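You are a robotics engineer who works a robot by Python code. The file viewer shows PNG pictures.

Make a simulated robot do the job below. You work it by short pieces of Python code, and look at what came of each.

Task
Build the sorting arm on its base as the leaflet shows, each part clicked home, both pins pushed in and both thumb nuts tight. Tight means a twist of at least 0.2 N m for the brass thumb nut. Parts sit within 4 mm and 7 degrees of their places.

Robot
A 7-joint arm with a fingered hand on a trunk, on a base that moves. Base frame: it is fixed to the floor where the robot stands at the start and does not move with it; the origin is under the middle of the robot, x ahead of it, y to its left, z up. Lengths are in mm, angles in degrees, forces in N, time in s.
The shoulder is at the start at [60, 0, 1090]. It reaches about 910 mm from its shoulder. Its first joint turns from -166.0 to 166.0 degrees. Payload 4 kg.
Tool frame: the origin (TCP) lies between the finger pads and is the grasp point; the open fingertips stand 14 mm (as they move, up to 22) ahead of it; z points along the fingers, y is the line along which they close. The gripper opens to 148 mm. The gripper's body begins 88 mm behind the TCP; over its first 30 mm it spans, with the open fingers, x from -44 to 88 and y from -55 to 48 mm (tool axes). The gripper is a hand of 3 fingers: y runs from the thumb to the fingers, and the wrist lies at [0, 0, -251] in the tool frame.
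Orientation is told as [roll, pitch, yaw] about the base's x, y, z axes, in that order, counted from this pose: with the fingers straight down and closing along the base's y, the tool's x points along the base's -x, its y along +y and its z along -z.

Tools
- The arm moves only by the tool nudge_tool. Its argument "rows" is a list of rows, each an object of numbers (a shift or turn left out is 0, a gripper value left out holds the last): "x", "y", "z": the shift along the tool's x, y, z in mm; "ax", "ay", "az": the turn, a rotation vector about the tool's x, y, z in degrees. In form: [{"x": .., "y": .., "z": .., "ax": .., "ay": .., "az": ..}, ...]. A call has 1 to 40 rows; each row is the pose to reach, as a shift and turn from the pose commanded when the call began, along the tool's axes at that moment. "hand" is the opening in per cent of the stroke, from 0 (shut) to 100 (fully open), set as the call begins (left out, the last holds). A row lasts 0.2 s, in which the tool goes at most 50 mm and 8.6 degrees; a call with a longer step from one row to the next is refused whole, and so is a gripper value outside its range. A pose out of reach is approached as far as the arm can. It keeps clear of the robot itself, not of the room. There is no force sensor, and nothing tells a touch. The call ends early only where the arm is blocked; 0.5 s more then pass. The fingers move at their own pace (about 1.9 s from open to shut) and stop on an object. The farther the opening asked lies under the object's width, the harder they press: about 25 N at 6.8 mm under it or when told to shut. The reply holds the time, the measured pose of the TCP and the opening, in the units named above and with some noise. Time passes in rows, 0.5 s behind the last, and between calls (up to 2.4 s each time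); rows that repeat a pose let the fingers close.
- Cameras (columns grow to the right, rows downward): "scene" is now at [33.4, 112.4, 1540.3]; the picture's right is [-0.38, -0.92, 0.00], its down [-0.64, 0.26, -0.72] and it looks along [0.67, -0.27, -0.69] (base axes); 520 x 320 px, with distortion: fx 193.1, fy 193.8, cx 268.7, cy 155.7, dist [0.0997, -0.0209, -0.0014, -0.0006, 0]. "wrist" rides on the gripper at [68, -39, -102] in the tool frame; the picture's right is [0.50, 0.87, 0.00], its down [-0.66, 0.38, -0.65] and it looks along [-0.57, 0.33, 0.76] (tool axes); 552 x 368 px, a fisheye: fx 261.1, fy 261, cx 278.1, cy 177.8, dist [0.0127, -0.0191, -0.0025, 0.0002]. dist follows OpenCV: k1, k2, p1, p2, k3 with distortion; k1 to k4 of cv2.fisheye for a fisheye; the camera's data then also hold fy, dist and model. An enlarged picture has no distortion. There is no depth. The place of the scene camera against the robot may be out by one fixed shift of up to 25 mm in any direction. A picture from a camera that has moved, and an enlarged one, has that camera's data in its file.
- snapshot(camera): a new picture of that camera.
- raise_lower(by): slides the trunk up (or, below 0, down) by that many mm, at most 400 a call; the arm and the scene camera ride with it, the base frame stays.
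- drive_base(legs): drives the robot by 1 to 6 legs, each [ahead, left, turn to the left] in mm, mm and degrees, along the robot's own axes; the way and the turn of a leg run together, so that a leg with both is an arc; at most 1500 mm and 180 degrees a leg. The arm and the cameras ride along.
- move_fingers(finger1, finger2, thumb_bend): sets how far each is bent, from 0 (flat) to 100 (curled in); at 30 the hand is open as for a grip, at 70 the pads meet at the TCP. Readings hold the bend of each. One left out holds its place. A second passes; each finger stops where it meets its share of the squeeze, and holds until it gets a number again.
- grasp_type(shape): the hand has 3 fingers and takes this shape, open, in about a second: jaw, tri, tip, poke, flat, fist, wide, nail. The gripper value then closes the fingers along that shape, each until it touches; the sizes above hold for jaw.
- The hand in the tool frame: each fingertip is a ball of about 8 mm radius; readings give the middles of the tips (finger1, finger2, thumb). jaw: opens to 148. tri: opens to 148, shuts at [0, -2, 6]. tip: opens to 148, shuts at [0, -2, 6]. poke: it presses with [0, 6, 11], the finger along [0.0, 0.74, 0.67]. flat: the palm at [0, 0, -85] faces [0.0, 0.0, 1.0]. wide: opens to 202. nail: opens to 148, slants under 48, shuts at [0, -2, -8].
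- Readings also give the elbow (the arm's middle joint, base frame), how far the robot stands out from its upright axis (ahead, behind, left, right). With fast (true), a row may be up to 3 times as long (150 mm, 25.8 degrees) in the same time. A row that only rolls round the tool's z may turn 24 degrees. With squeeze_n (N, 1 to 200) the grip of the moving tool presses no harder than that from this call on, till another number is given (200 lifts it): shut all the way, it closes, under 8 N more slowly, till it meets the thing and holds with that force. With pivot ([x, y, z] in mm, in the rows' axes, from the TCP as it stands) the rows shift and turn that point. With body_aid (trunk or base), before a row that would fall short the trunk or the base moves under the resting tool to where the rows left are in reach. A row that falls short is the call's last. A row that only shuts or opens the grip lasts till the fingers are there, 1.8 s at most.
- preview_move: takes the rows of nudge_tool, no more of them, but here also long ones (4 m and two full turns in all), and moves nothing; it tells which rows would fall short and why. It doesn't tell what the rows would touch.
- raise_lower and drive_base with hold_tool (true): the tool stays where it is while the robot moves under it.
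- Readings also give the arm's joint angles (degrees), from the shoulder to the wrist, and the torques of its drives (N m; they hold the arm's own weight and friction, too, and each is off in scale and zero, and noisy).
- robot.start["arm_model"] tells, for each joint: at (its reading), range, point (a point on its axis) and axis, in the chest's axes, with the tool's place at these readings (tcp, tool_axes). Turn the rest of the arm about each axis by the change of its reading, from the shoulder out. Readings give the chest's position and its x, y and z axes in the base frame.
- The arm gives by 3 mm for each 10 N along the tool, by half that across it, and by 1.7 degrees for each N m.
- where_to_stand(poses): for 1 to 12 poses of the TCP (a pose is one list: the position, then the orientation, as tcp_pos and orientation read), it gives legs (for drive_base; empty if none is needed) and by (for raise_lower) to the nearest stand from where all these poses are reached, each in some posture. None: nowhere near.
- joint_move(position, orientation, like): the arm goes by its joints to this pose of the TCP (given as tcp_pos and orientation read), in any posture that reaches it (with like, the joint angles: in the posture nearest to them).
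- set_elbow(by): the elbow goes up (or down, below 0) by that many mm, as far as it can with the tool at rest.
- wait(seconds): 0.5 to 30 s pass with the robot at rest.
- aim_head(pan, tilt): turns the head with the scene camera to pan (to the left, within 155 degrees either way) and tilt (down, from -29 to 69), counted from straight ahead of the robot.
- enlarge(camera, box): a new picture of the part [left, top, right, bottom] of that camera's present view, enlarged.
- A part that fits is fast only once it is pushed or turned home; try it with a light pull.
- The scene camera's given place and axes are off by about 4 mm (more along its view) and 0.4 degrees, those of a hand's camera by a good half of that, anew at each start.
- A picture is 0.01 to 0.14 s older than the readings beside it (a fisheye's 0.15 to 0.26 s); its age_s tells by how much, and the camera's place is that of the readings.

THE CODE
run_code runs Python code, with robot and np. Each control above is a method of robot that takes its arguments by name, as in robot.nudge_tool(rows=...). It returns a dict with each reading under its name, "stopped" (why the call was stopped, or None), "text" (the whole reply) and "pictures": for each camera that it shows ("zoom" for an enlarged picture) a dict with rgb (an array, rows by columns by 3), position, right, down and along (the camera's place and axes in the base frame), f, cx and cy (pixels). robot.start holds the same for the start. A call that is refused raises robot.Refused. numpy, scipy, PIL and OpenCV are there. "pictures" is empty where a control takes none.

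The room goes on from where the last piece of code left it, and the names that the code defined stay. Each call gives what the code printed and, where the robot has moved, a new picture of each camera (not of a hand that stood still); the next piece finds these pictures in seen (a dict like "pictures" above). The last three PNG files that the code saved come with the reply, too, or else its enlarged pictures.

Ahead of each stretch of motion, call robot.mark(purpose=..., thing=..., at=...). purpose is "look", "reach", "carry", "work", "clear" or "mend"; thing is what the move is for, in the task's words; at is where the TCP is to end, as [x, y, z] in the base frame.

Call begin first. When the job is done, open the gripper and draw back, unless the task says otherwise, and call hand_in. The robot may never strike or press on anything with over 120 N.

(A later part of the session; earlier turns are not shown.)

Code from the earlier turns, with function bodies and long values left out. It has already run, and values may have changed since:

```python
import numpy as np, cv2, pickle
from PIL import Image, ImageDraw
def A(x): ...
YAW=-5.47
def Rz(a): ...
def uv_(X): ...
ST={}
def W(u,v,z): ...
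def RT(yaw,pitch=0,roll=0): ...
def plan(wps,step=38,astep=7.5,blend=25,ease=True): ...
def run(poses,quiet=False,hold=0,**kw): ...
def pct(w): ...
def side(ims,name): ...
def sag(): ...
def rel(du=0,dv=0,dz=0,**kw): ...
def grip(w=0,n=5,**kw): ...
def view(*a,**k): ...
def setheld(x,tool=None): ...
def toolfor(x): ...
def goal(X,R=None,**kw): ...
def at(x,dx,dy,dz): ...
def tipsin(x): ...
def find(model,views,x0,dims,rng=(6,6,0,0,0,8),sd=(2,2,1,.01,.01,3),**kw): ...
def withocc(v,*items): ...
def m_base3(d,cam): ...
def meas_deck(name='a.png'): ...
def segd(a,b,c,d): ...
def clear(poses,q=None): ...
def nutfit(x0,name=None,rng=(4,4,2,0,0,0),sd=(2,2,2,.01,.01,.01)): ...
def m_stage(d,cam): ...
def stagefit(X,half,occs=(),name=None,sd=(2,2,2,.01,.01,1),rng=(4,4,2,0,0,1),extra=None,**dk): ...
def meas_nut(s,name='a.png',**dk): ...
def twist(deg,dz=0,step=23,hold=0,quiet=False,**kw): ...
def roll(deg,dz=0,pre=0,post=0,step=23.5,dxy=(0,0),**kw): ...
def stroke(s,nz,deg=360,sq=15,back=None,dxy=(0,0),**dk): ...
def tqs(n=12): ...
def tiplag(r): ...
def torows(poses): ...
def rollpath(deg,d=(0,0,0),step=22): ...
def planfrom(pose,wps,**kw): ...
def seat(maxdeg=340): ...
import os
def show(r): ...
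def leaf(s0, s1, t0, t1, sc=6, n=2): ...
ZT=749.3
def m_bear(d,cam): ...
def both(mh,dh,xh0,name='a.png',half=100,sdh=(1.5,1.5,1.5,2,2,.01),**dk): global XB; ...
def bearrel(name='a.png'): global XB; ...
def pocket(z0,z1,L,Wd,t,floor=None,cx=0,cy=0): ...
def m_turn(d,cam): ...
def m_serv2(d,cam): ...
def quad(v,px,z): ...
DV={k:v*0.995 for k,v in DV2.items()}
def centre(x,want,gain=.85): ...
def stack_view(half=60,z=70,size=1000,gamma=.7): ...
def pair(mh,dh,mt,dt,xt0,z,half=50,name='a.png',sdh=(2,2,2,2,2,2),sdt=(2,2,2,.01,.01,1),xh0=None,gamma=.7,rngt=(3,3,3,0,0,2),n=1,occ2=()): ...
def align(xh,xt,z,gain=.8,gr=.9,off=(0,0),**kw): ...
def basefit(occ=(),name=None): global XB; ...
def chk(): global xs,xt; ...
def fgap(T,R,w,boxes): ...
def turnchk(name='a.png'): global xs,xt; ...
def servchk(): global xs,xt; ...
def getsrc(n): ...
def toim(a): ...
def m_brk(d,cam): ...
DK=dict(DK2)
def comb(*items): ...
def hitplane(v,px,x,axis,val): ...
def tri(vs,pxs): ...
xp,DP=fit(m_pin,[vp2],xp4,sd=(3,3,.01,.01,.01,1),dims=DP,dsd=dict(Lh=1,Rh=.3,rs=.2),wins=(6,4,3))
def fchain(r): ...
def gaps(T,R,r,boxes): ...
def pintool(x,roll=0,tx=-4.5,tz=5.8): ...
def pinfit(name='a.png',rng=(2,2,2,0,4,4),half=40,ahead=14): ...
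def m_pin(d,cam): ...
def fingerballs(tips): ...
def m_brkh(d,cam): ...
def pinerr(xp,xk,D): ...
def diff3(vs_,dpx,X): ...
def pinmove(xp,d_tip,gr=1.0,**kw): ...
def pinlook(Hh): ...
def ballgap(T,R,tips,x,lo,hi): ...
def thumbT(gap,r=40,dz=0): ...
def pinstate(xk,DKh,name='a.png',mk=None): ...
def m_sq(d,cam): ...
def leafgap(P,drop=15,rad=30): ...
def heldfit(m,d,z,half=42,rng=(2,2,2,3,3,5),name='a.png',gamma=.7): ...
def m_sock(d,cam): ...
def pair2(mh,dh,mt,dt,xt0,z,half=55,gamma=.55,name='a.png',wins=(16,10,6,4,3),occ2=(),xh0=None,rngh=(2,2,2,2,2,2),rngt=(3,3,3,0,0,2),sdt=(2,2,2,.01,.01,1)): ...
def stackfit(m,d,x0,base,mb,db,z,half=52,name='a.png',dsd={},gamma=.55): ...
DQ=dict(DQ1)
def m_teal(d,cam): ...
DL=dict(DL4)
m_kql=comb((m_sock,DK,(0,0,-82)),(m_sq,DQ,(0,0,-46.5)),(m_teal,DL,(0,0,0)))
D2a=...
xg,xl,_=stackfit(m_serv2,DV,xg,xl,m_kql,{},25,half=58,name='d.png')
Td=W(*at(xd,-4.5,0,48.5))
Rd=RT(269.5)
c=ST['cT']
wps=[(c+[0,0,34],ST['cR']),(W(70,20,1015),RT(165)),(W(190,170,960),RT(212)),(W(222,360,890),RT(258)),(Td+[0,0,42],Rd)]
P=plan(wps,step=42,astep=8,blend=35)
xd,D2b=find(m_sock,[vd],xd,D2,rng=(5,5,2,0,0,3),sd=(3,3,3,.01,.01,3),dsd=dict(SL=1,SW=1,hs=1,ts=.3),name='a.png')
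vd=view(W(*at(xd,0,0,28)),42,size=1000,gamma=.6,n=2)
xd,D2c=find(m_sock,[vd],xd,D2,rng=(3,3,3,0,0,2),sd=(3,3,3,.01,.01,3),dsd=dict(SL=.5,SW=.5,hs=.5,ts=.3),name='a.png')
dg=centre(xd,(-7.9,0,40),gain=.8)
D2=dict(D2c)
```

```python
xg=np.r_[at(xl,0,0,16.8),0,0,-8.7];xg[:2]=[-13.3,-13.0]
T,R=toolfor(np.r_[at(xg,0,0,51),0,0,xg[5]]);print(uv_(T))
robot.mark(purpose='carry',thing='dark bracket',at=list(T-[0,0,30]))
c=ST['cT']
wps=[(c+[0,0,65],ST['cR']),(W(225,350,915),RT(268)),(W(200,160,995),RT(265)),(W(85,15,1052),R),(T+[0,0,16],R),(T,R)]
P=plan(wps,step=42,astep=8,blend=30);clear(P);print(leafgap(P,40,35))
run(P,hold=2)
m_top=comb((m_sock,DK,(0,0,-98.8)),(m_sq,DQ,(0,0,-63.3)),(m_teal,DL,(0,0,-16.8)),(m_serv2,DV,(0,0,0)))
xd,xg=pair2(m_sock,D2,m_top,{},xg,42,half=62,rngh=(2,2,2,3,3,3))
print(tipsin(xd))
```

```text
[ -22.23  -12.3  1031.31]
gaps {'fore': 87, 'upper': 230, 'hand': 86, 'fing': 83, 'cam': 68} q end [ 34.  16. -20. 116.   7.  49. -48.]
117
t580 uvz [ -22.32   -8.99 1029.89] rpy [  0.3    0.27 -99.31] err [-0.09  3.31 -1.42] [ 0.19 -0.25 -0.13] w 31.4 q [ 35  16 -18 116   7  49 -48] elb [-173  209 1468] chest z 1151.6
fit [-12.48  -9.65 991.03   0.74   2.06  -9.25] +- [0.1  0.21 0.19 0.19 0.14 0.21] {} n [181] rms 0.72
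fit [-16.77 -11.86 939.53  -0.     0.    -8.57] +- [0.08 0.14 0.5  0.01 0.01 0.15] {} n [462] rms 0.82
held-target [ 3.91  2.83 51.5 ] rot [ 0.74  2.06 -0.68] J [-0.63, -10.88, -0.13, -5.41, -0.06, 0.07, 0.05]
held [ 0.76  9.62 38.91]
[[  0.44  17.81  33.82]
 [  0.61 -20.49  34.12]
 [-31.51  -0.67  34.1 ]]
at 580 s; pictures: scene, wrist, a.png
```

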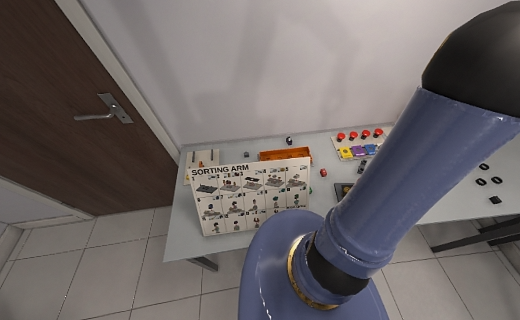

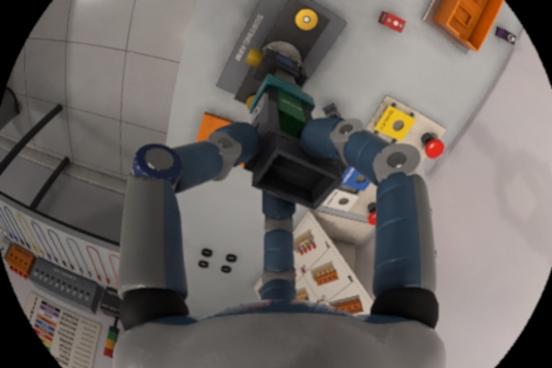

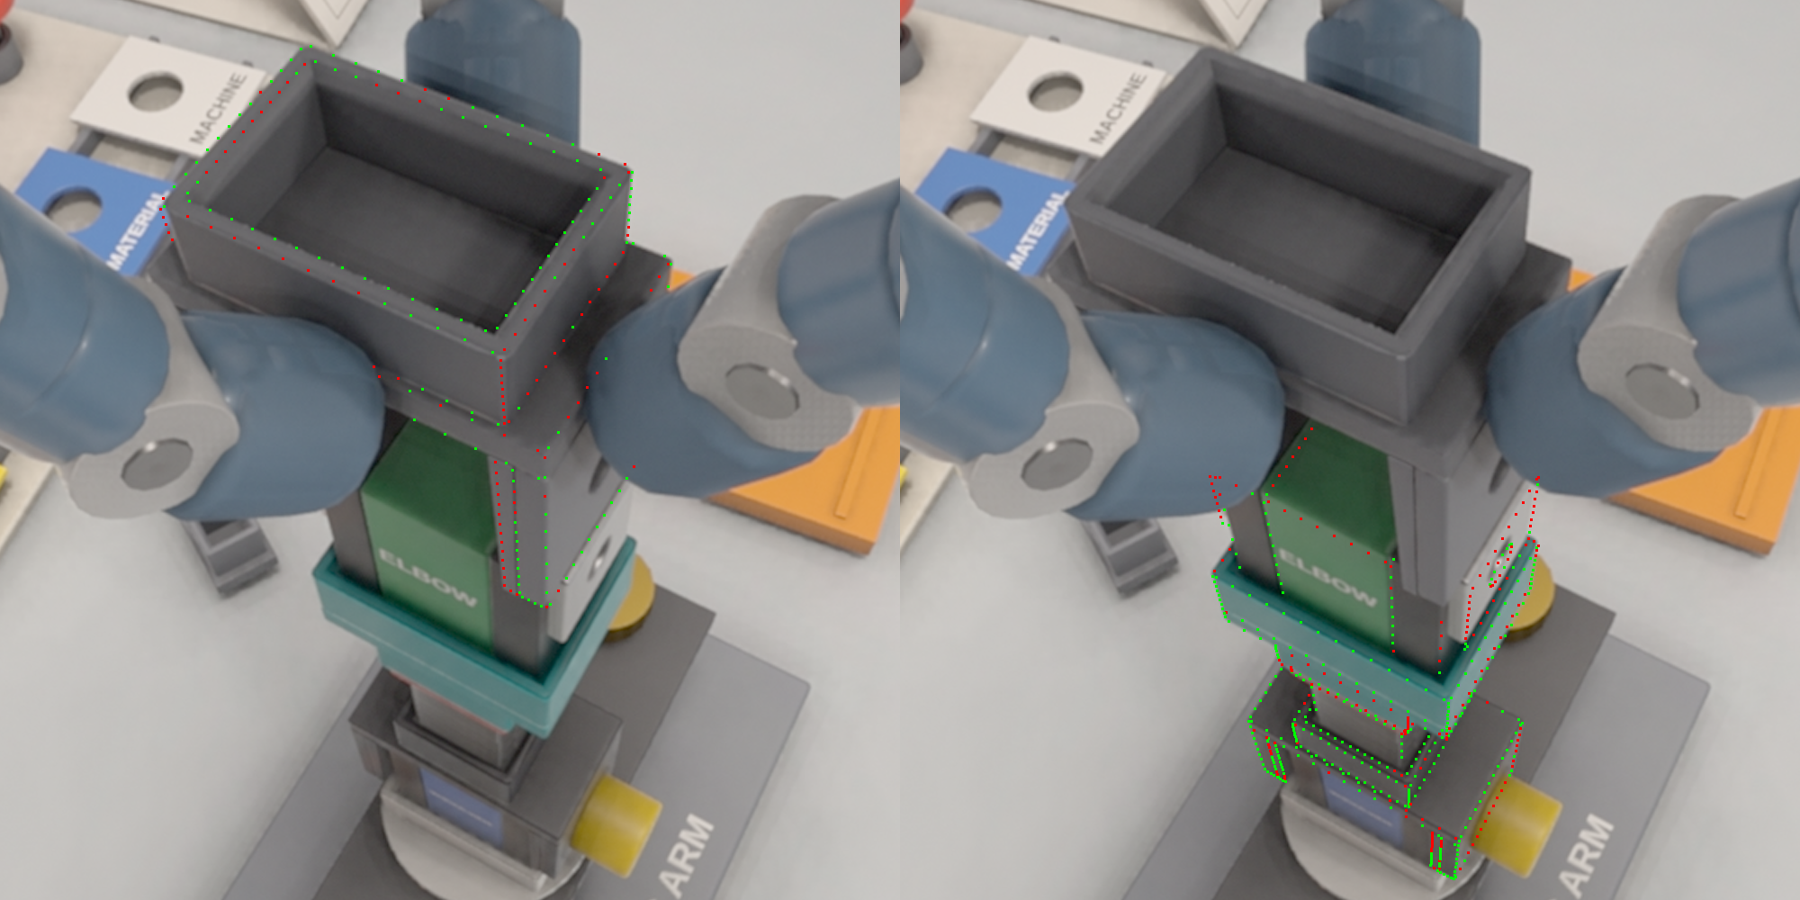

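```python
align(xd,xg,47.8,gain=.85,gr=.9,astep=2)
m_gl=comb((m_teal,DL,(0,0,-17.3)),(m_serv2,DV,(0,0,0)))
xd,xg=pair2(m_sock,D2,m_gl,{},xg,46,half=52,rngh=(2,2,2,2,2,2))
print(tipsin(xd))
```

```text
t582 uvz [ -26.23  -12.35 1027.88] rpy [  2.    -0.21 -98.78] err [0.91 1.51 0.62] [ 0.11  0.   -0.22] w 31.3 q [ 37  15 -18 118   8  46 -50] elb [-178  208 1468] chest z 1151.5
fit [-14.72 -13.8  989.1   -0.22  -0.04  -8.65] +- [0.09 0.19 0.19 0.18 0.12 0.2 ] {} n [159] rms 0.67
fit [-15.36 -12.26 941.37  -0.     0.    -8.39] +- [0.12 0.19 0.66 0.01 0.01 0.2 ] {} n [162] rms 0.85
held-target [ 0.86 -1.42 47.73] rot [-0.21 -0.04 -0.26] J [-0.31, -11.01, -0.08, -5.26, -0.01, 0.04, 0.02]
held [ 0.47 10.23 39.16]
[[  0.16  18.03  34.09]
 [  0.26 -20.27  34.29]
 [-31.26  -0.29  32.83]]
at 582 s; pictures: scene, wrist, a.png
```

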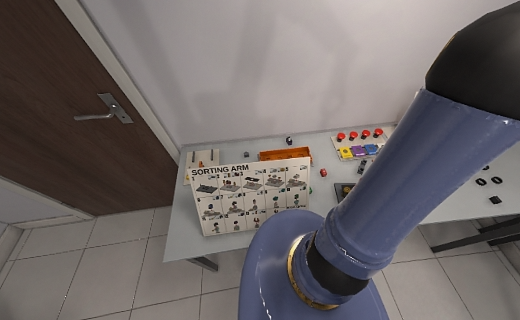

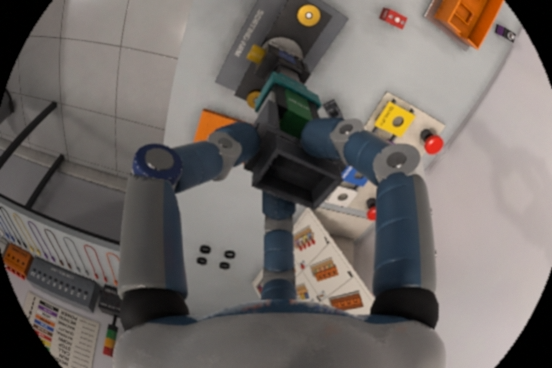

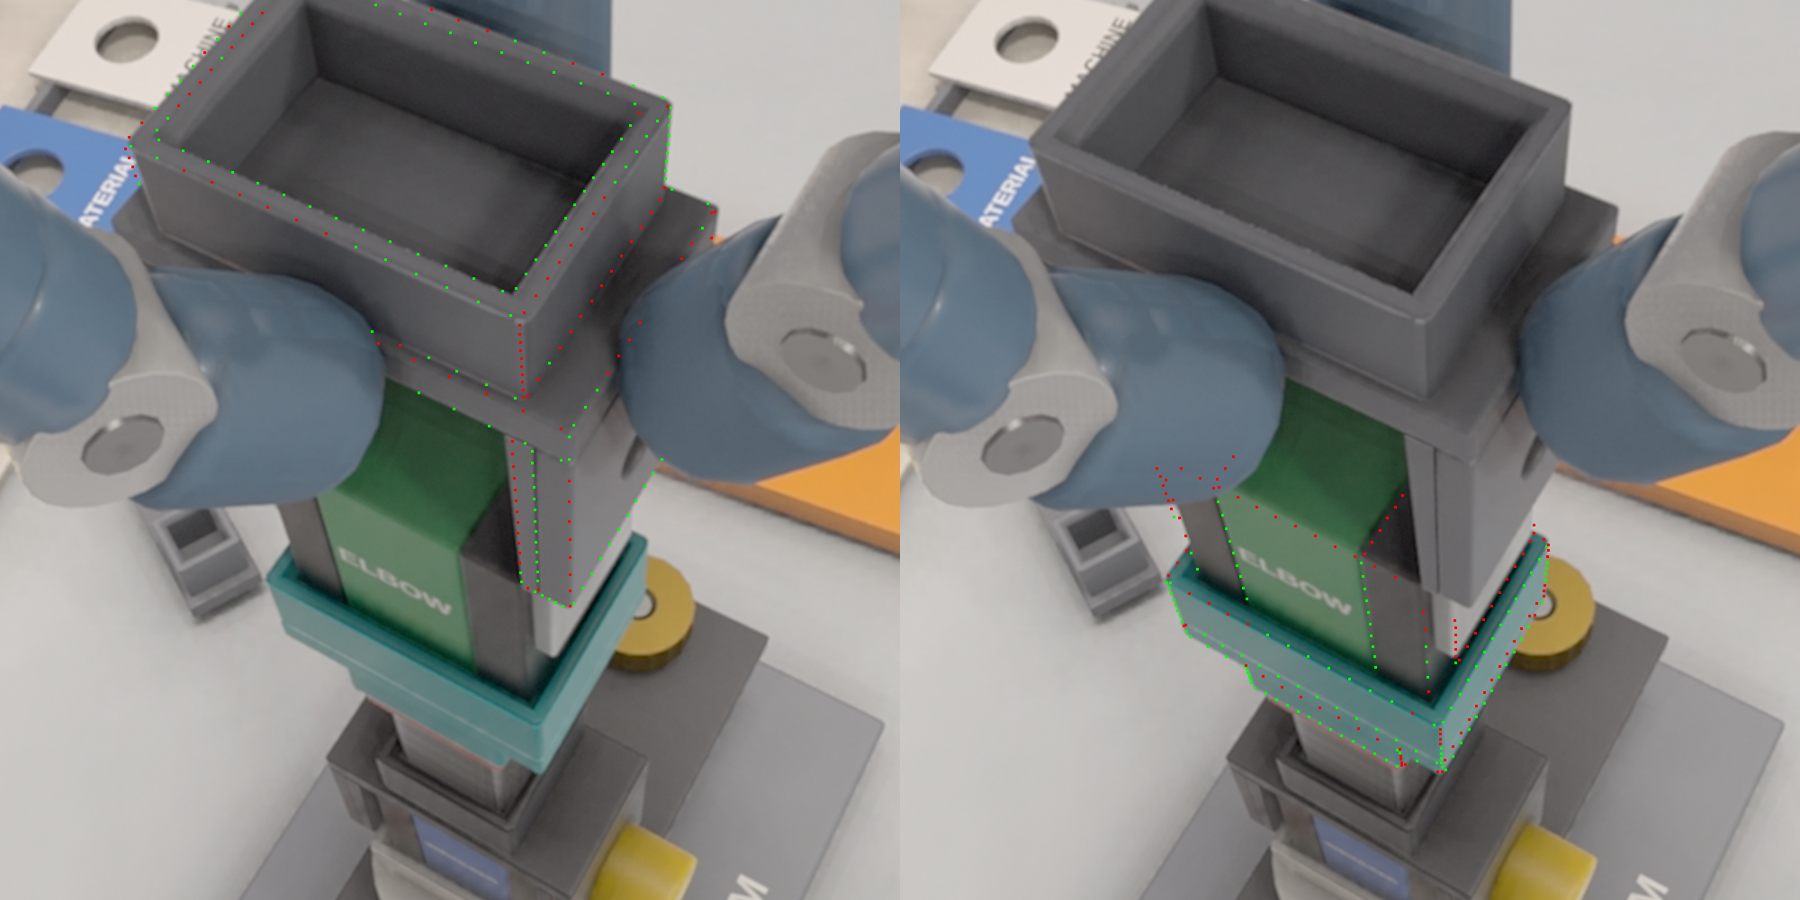

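```python
vz=view(W(*at(xg,-8,4,36)),30,size=1000,gamma=.5,n=3)
xg2,_=find(m_serv2,[withocc(vz,(xd,m_sock,D2),(np.r_[at(xg,0,0,-17.3),xg[3:]],m_teal,DL))],xg,DV,rng=(1,1,2,0,0,1),sd=(2,2,2,.3,.3,1),name='a.png',wins=(14,9,6,4,3))
print(Rz(-xg2[5])@(xd[:3]-xg2[:3]))
```

```text
fit [-15.   -12.85 941.37  -0.02   0.05  -8.35] +- [0.17 0.21 0.68 0.26 0.19 0.24] {} n [53] rms 0.72
[ 0.42 -0.89 47.73]
at 582 s; pictures: a.png
```

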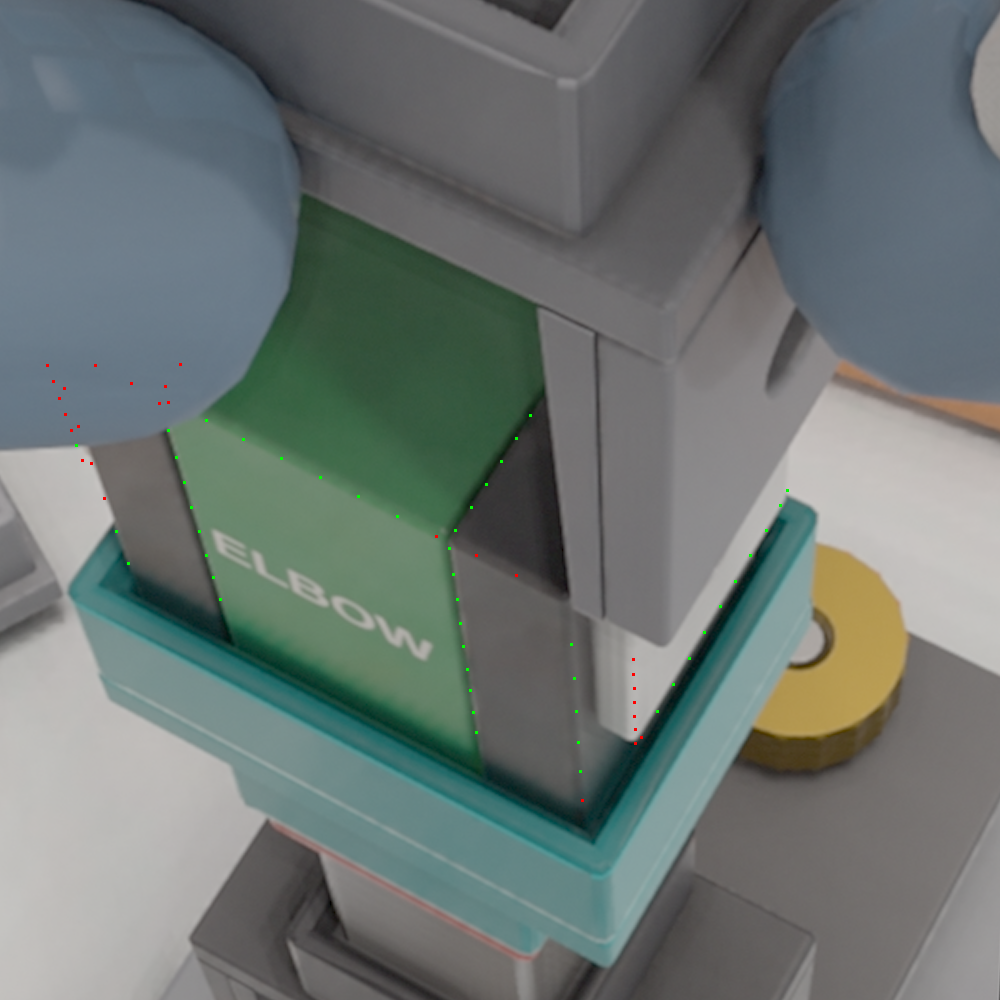

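```python
BX=Rz(YAW)@Rz(xg[5])
c=ST['cT'];R=ST['cR']
run([(c+BX@A([-.7,1.0,-dz]),R) for dz in (0.5,2,3.5,5,7)],hold=2)
xd,xg=pair2(m_sock,D2,m_gl,{},xg,44,half=52,rngh=(2,2,2,3,3,2))
```

```text
t583 uvz [ -26.47  -11.7  1020.19] rpy [  2.07  -0.35 -98.73] err [ 1.22  1.06 -0.07] [-0.03 -0.04 -0.17] w 31.7 q [ 37  16 -17 119   8  45 -50] elb [-174  207 1467] chest z 1151.6
fit [-15.04 -13.21 981.35  -0.3   -0.01  -8.67] +- [0.11 0.2  0.16 0.18 0.13 0.18] {} n [172] rms 0.69
fit [-15.23 -12.74 941.38  -0.     0.    -8.37] +- [0.12 0.2  0.62 0.01 0.01 0.19] {} n [153] rms 0.81
held-target [ 0.26 -0.44 39.96] rot [-0.3  -0.02 -0.3 ] J [-0.37, -11.76, -0.25, -4.79, 0.0, -0.03, 0.02]
held [ 0.47 10.12 39.23]
at 583 s; pictures: scene, wrist, a.png
```

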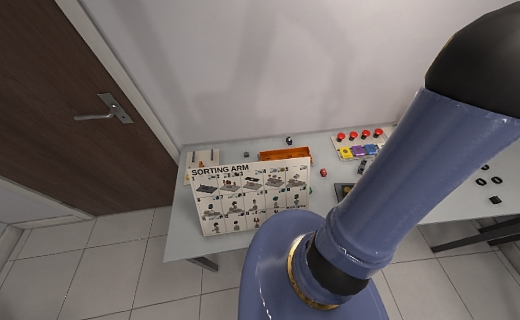

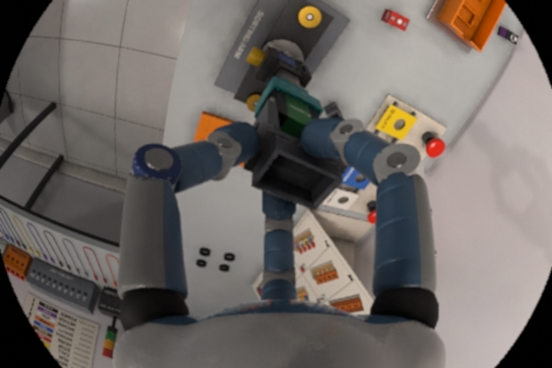

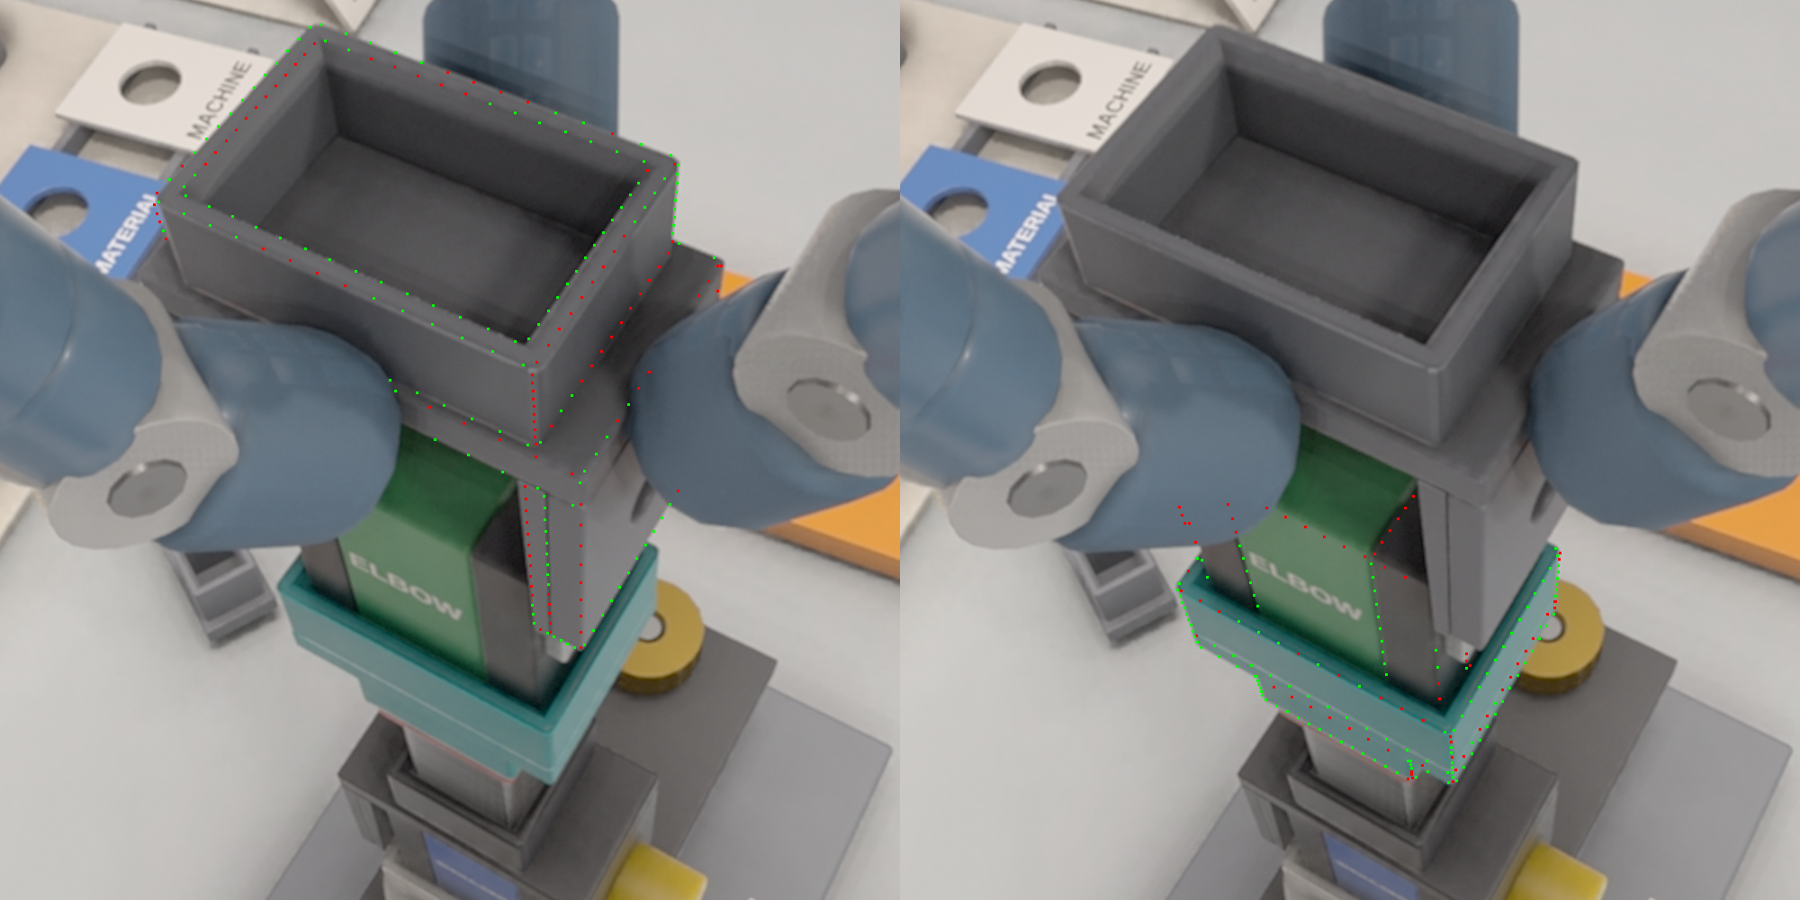

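```python
robot.mark(purpose='work',thing='dark bracket',at=list(ST['T']-[0,0,20]))
c=ST['cT'];R=ST['cR']
run([(c+BX@A([-.1,.3,-dz]),R) for dz in (3,7,11,15,18,20,22,24,25.3)],hold=2,squeeze_n=15)
xd,xg,_=stackfit(m_sock,D2,np.r_[at(xg,0,0,20.3),0,0,xg[5]],xg,m_gl,{},32,half=52)
print(tipsin(xd))
```

```text
t585 uvz [-27.78 -12.06 999.41] rpy [  2.19  -0.28 -98.94] err [-0.04  0.39  4.45] [ 0.01 -0.17 -0.38] w 31.8 q [ 38  18 -17 120  10  42 -52] elb [-164  195 1459] chest z 1151.1
fit [-16.24 -13.15 940.51  -0.     0.    -8.45] +- [0.14 0.25 0.68 0.01 0.01 0.21] {} n [118] rms 0.66
fit [-16.1  -13.47 961.98   0.33   0.13  -9.32] +- [0.12 0.19 0.17 0.18 0.14 0.19] {} n [175] rms 0.67
upper-lower [ 0.19 -0.29 21.47] J [-0.18, -7.23, -0.15, -1.93, -0.05, -0.07, 0.0]
[[ -0.3   18.23  32.58]
 [  0.14 -20.07  33.18]
 [-30.43  -0.07  33.22]]
at 585 s; pictures: scene, wrist, a.png
```

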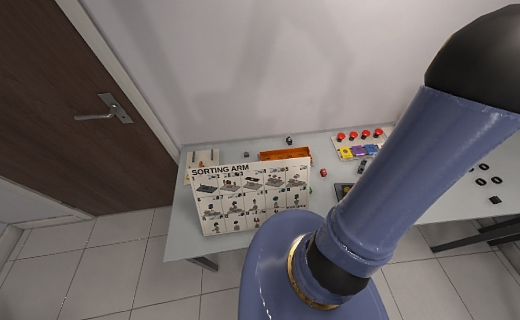

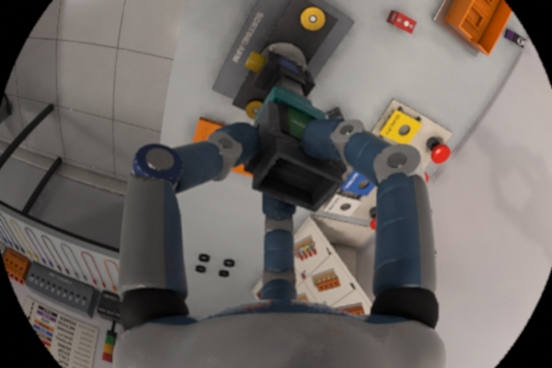

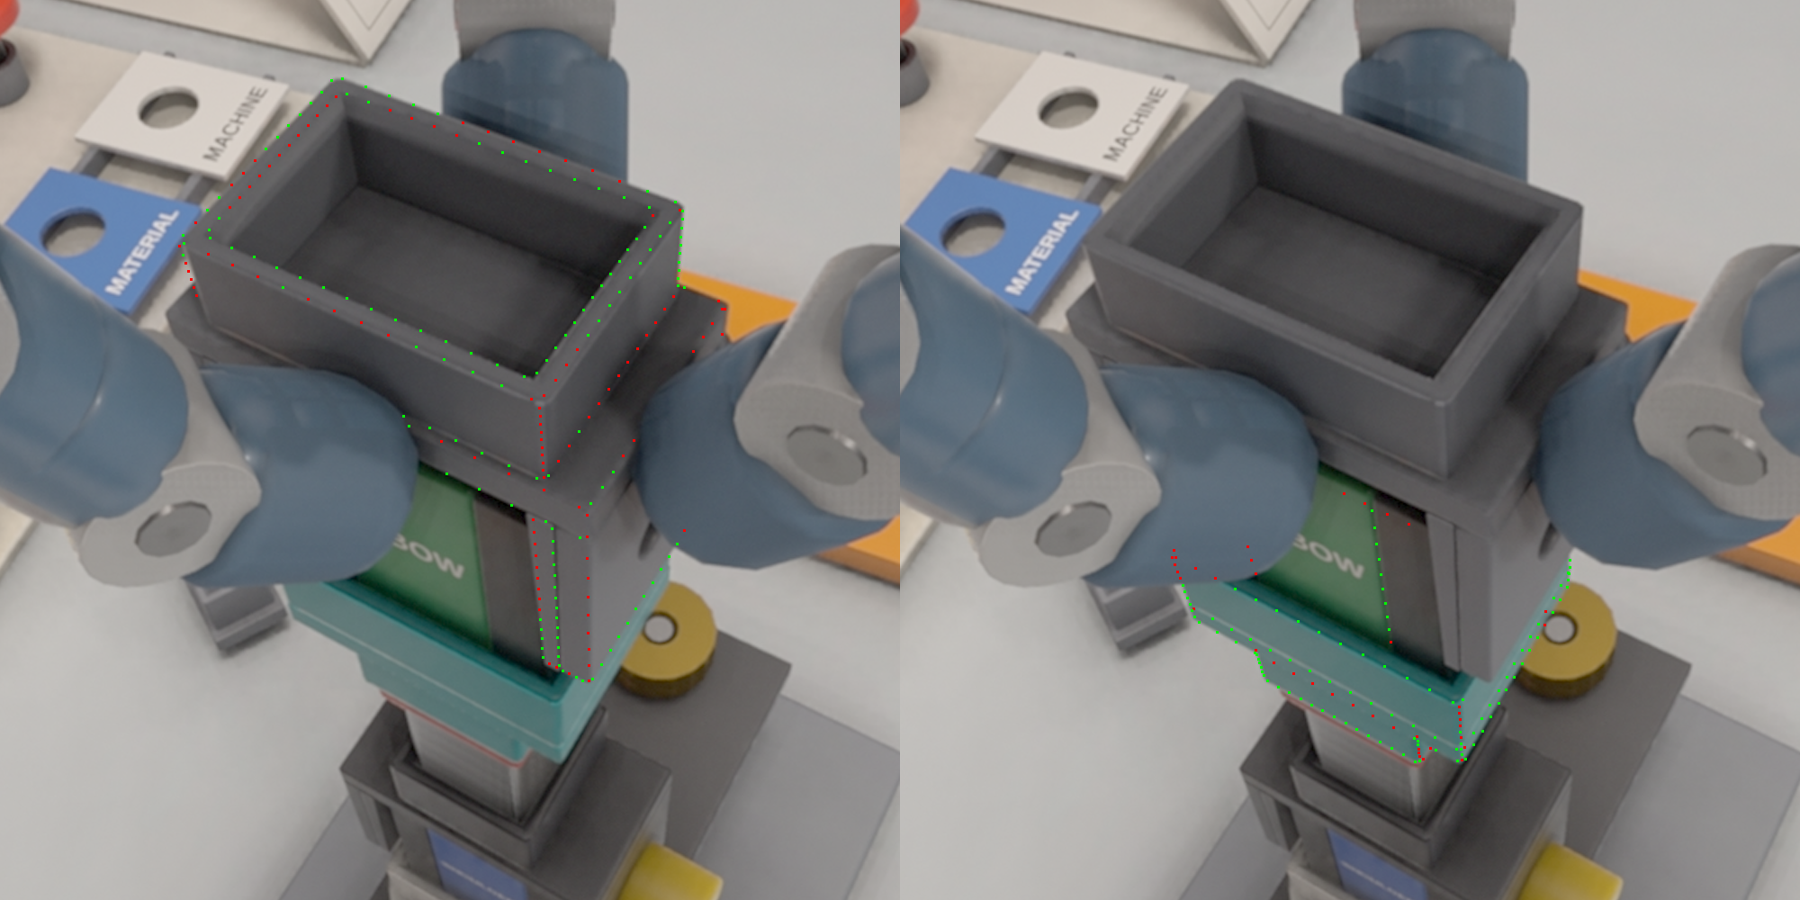

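```python
rel(0,0,-2.5,step=1.3,hold=2)
xd,xg,_=stackfit(m_sock,D2,xd,xg,m_gl,{},32,half=52);print(tipsin(xd));Image.new('RGB',(8,8)).save('a.png')
```

```text
t587 uvz [-27.03 -12.53 997.92] rpy [  2.34  -0.36 -98.8 ] err [ 0.71 -0.08  5.46] [-0.09 -0.3  -0.24] w 32.3 q [ 38  18 -17 120  10  41 -52] elb [-168  196 1461] chest z 1151.1
fit [-15.34 -13.58 939.98  -0.     0.    -8.36] +- [0.18 0.29 0.77 0.01 0.01 0.21] {} n [110] rms 0.71
fit [-15.2  -13.9  961.25   0.29   0.13  -9.13] +- [0.12 0.2  0.18 0.17 0.14 0.19] {} n [186] rms 0.7
upper-lower [ 0.18 -0.29 21.27] J [-0.32, -6.24, 0.01, -1.32, -0.05, -0.08, 0.01]
[[ -0.4   18.15  31.84]
 [  0.   -20.14  32.47]
 [-30.55  -0.11  32.41]]
at 587 s; pictures: scene, wrist, a.png
```

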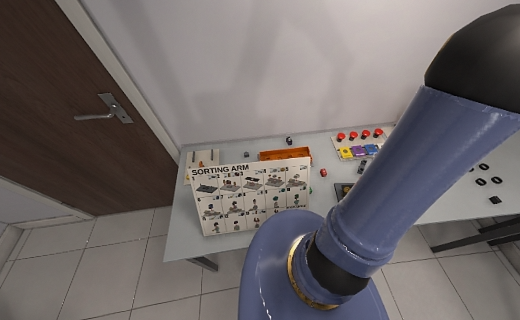

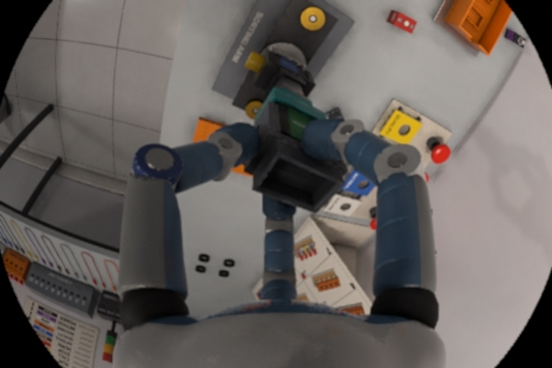

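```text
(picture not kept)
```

```python
rel(0,0,8.8,step=3.2,hold=2)
xd,xg,_=stackfit(m_sock,D2,xd,xg,m_gl,{},32,half=52);print(tipsin(xd));Image.new('RGB',(8,8)).save('a.png')
```

```text
t588 uvz [ -25.26  -11.99 1000.43] rpy [  1.99  -0.18 -98.78] err [ 2.48  0.46 -0.83] [ 0.15  0.01 -0.22] w 32.0 q [ 37  18 -17 120   9  42 -51] elb [-167  197 1463] chest z 1151.0
fit [-13.71 -13.52 939.5   -0.     0.    -8.41] +- [0.22 0.33 0.87 0.01 0.01 0.24] {} n [106] rms 0.7
fit [-13.66 -13.36 961.92   0.21   0.44  -9.05] +- [0.11 0.19 0.16 0.17 0.13 0.18] {} n [177] rms 0.66
upper-lower [ 0.02  0.16 22.43] J [-0.39, -11.19, -0.16, -4.94, 0.06, -0.11, -0.02]
[[ -0.36  18.15  33.71]
 [  0.01 -20.14  34.13]
 [-30.52  -0.08  34.21]]
at 588 s; pictures: scene, wrist, a.png
```

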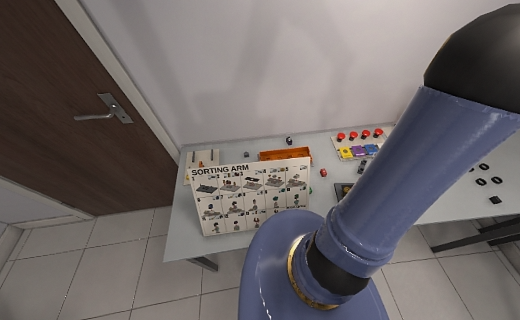

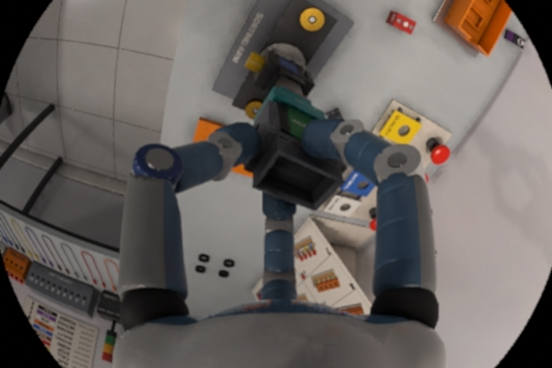

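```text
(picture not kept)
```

```python
b0=ST['b']
rel(0,0,2.2,step=3.2,hold=2)
xd,xg,_=stackfit(m_sock,D2,xd,xg,m_gl,{},32,half=52);print(tipsin(xd))
```

```text
t589 uvz [ -26.16  -10.4  1000.6 ] rpy [  1.95  -0.25 -98.82] err [ 1.58  2.06 -2.86] [ 0.08  0.06 -0.26] w 31.9 q [ 37  18 -17 120   9  42 -51] elb [-168  200 1460] chest z 1151.4
fit [-14.72 -11.87 939.32  -0.     0.    -8.51] +- [0.14 0.25 0.68 0.01 0.01 0.19] {} n [131] rms 0.72
fit [-14.61 -11.71 961.63   0.17   0.52  -9.01] +- [0.11 0.19 0.17 0.17 0.13 0.18] {} n [181] rms 0.66
upper-lower [ 0.09  0.17 22.31] J [-0.5, -12.94, -0.42, -6.19, 0.06, -0.07, 0.05]
[[ -0.34  18.06  34.15]
 [  1.29 -20.53  34.54]
 [-30.52  -0.14  34.64]]
at 589 s; pictures: scene, wrist, a.png
```

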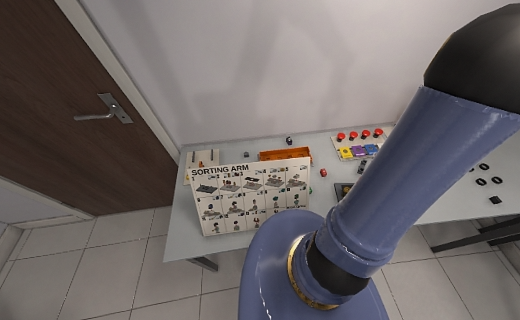

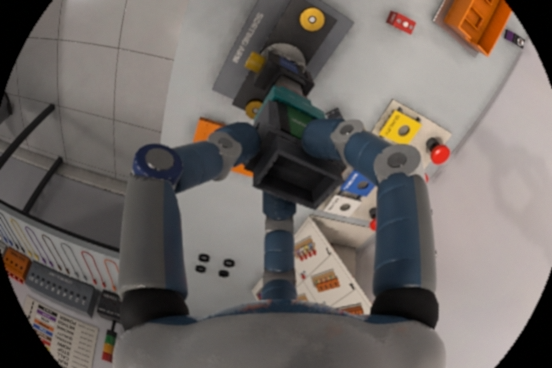

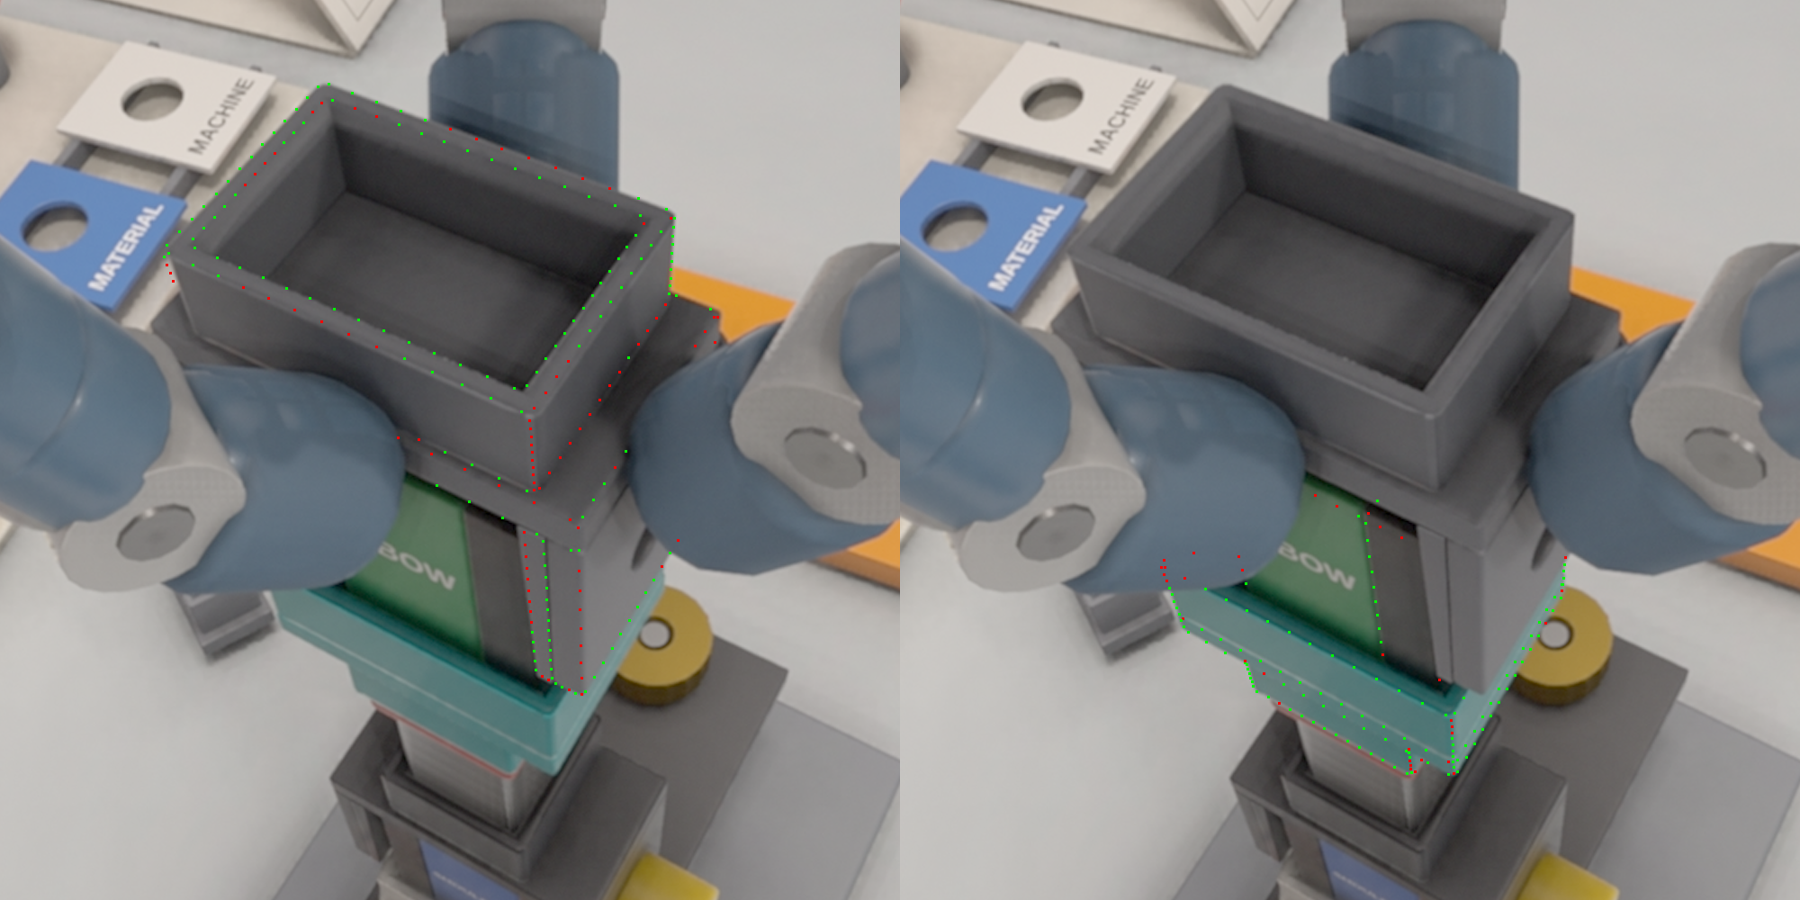

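```python
robot.mark(purpose='clear',thing='dark bracket',at=list(ST['T']+[0,0,40]))
c=ST['cT'].copy()
run([(c+[0,0,-2.6],ST['cR'])],quiet=True)
run([(c+[0,0,-2.6],ST['cR'])]*3,hand=pct(52))
print(ST['r']['fingertips'])
xd,xg,D2d=stackfit(m_sock,D2,xd,xg,m_gl,{},32,half=52,name='b.png');vd_rel=ST['b']
xp=A([187.5,730.4,766.7,0,0,-.2])
Tp_=W(*at(xp,-14.5,0,6))
robot.mark(purpose='reach',thing='second pin',at=list(Tp_))
c=ST['cT'];wps=[(c+[0,0,42],ST['cR']),(W(30,170,1078),RT(264)),(W(125,440,1070),RT(268)),(W(180,680,960),RT(270)),(Tp_+[0,0,75],RT(270)),(Tp_+[0,0,30],RT(270))]
P=plan(wps,step=45,astep=8,blend=40);clear(P);print(leafgap(P))
run(P[:3],quiet=True);run(P[3:],hand=pct(30),hold=3)
vp=view(W(*at(xp,12,0,0)),40,size=1000,gamma=.7,n=1)
xp,_=find(m_pin,[vp],xp,DP,rng=(4,4,3,0,0,2),sd=(3,3,3,.01,.01,1),name='c.png')
side([Image.open('b.png').crop((0,0,900,900)),Image.open('c.png').resize((900,900))],'a.png');os.remove('b.png');os.remove('c.png')
```

```text
t591 uvz [ -25.98  -11.08 1000.78] rpy [  2.08  -0.33 -98.86] err [ 1.77  1.37 -0.08] [-0.02 -0.05 -0.3 ] w 53.5 q [ 37  18 -17 120   9  42 -51] elb [-164  199 1460] chest z 1151.5
[[29.1, 17.8, 5.5], [-30.3, 17.2, 6.7], [-0.6, -33.5, 5.4]]
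fit [-14.94 -12.41 940.79  -0.     0.    -8.68] +- [0.15 0.25 0.67 0.01 0.01 0.2 ] {} n [126] rms 0.66
fit [-14.86 -12.39 962.77   0.09   0.39  -9.2 ] +- [0.09 0.14 0.14 0.14 0.11 0.13] {} n [244] rms 0.68
upper-lower [ 0.09  0.03 21.98] J [-0.2, -11.52, -0.18, -4.51, 0.04, -0.02, 0.01]
gaps {'fore': 51, 'upper': 147, 'hand': 69, 'fing': 31, 'cam': 94} q end [-40.  76.  11.  48. -13.  57.  50.]
20
t597 uvz [175.68 733.43 801.96] rpy [ -0.06   0.17 -89.9 ] err [ 2.68  2.98 -0.74] [0.17 0.06 0.1 ] w 29.7 q [-41  76  11  48 -12  57  50] elb [ -22  511 1198] chest z 1151.4
fit [188.13 731.47 766.68   0.     0.    -0.26] +- [0.15 0.21 0.4  0.01 0.01 0.1 ] {} n [124] rms 0.67
Traceback (most recent call last):
  File "code330", line 15, in <module>
    side([Image.open('b.png').crop((0,0,900,900)),Image.open('c.png').resize((900,900))],'a.png');os.remove('b.png');os.remove('c.png')
          ~~~~~~~~~~^^^^^^^^^
FileNotFoundError: [Errno 2] No such file or directory: 'b.png'
at 597 s; pictures: scene, wrist, c.png
```

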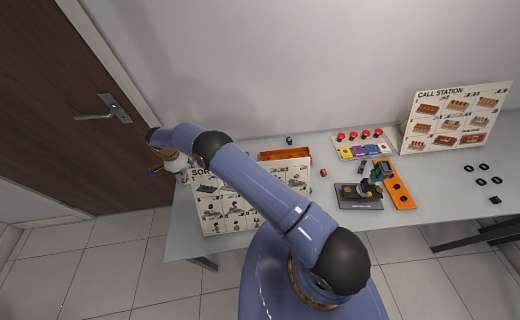

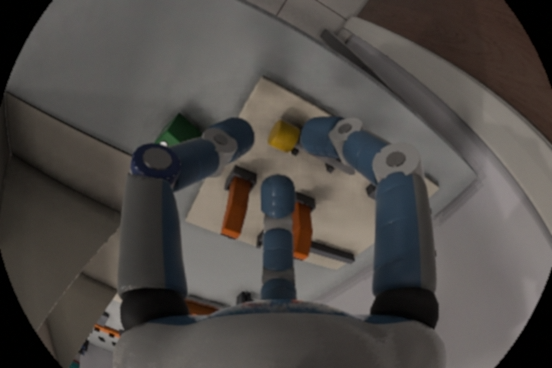

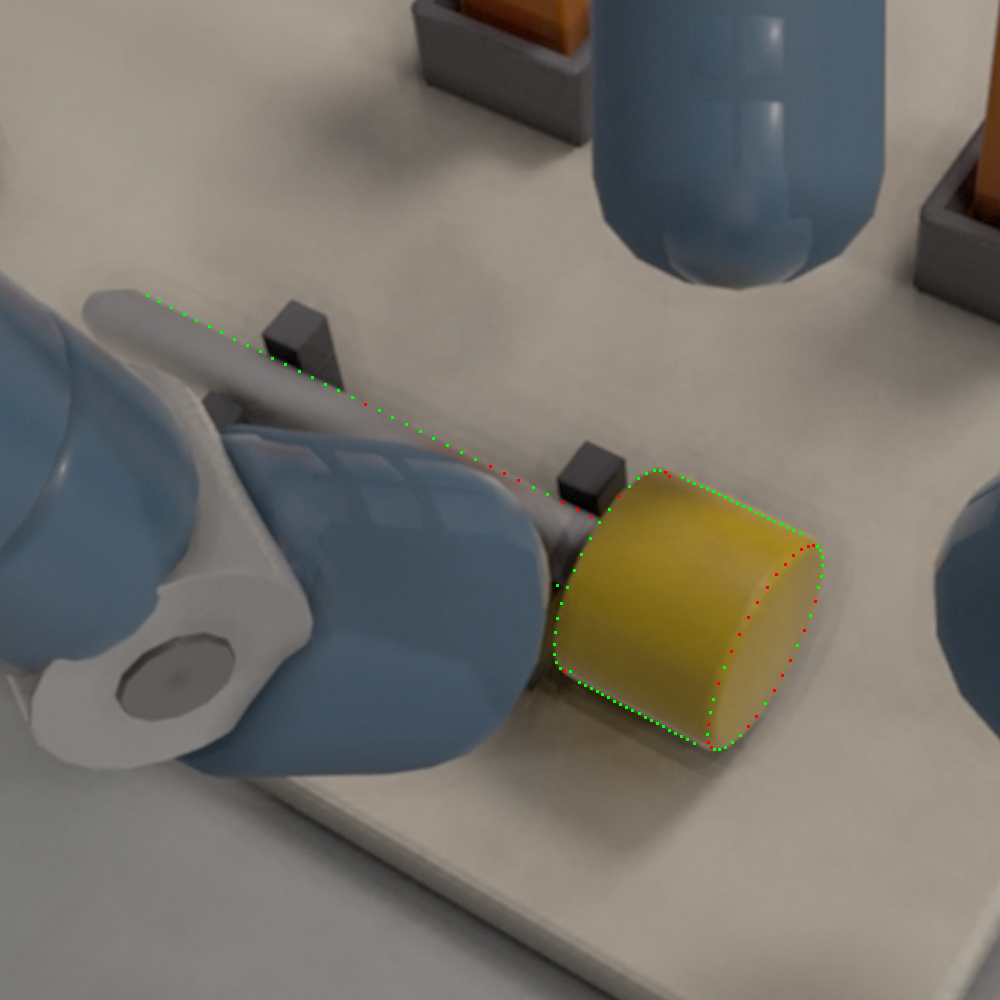

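```python
os.remove('c.png')
sd_=view(W(*at(xg,-5,0,30)),50,cam='scene',size=1000,gamma=.6,n=5)
xg_s,_=find(m_gl,[withocc(sd_,(xd,m_sock,D2))],xg,{},rng=(5,5,0,0,0,2),sd=(3,3,.01,.01,.01,1))
xd_s,_=find(m_brkh,[sd_],np.r_[at(xg_s,0,0,21),0,0,xg_s[5]],D2,rng=(.3,.3,3,0,0,1),sd=(.2,.2,3,.01,.01,.5),name='b.png')
print(Rz(-xg_s[5])@(xd_s[:3]-xg_s[:3]))
vn=view(W(135,695,770),45,size=900,gamma=.7,name='c.png')
side([Image.open('b.png').resize((900,900)),Image.open('c.png')],'a.png');os.remove('b.png');os.remove('c.png')
```

```text
fit [-14.93 -10.21 940.79  -0.     0.    -7.98] +- [1.39 1.44 0.01 0.01 0.01 0.2 ] {} n [164] rms 0.72 voff [-0.08  0.16  0.84]
fit [-15.08  -9.94 966.12   0.    -0.    -8.85] +- [0.2  0.2  1.43 0.01 0.01 0.12] {} n [250] rms 0.94 voff [-1.4   2.57  0.74]
[-0.18  0.24 25.33]
at 597 s; pictures: a.png
```

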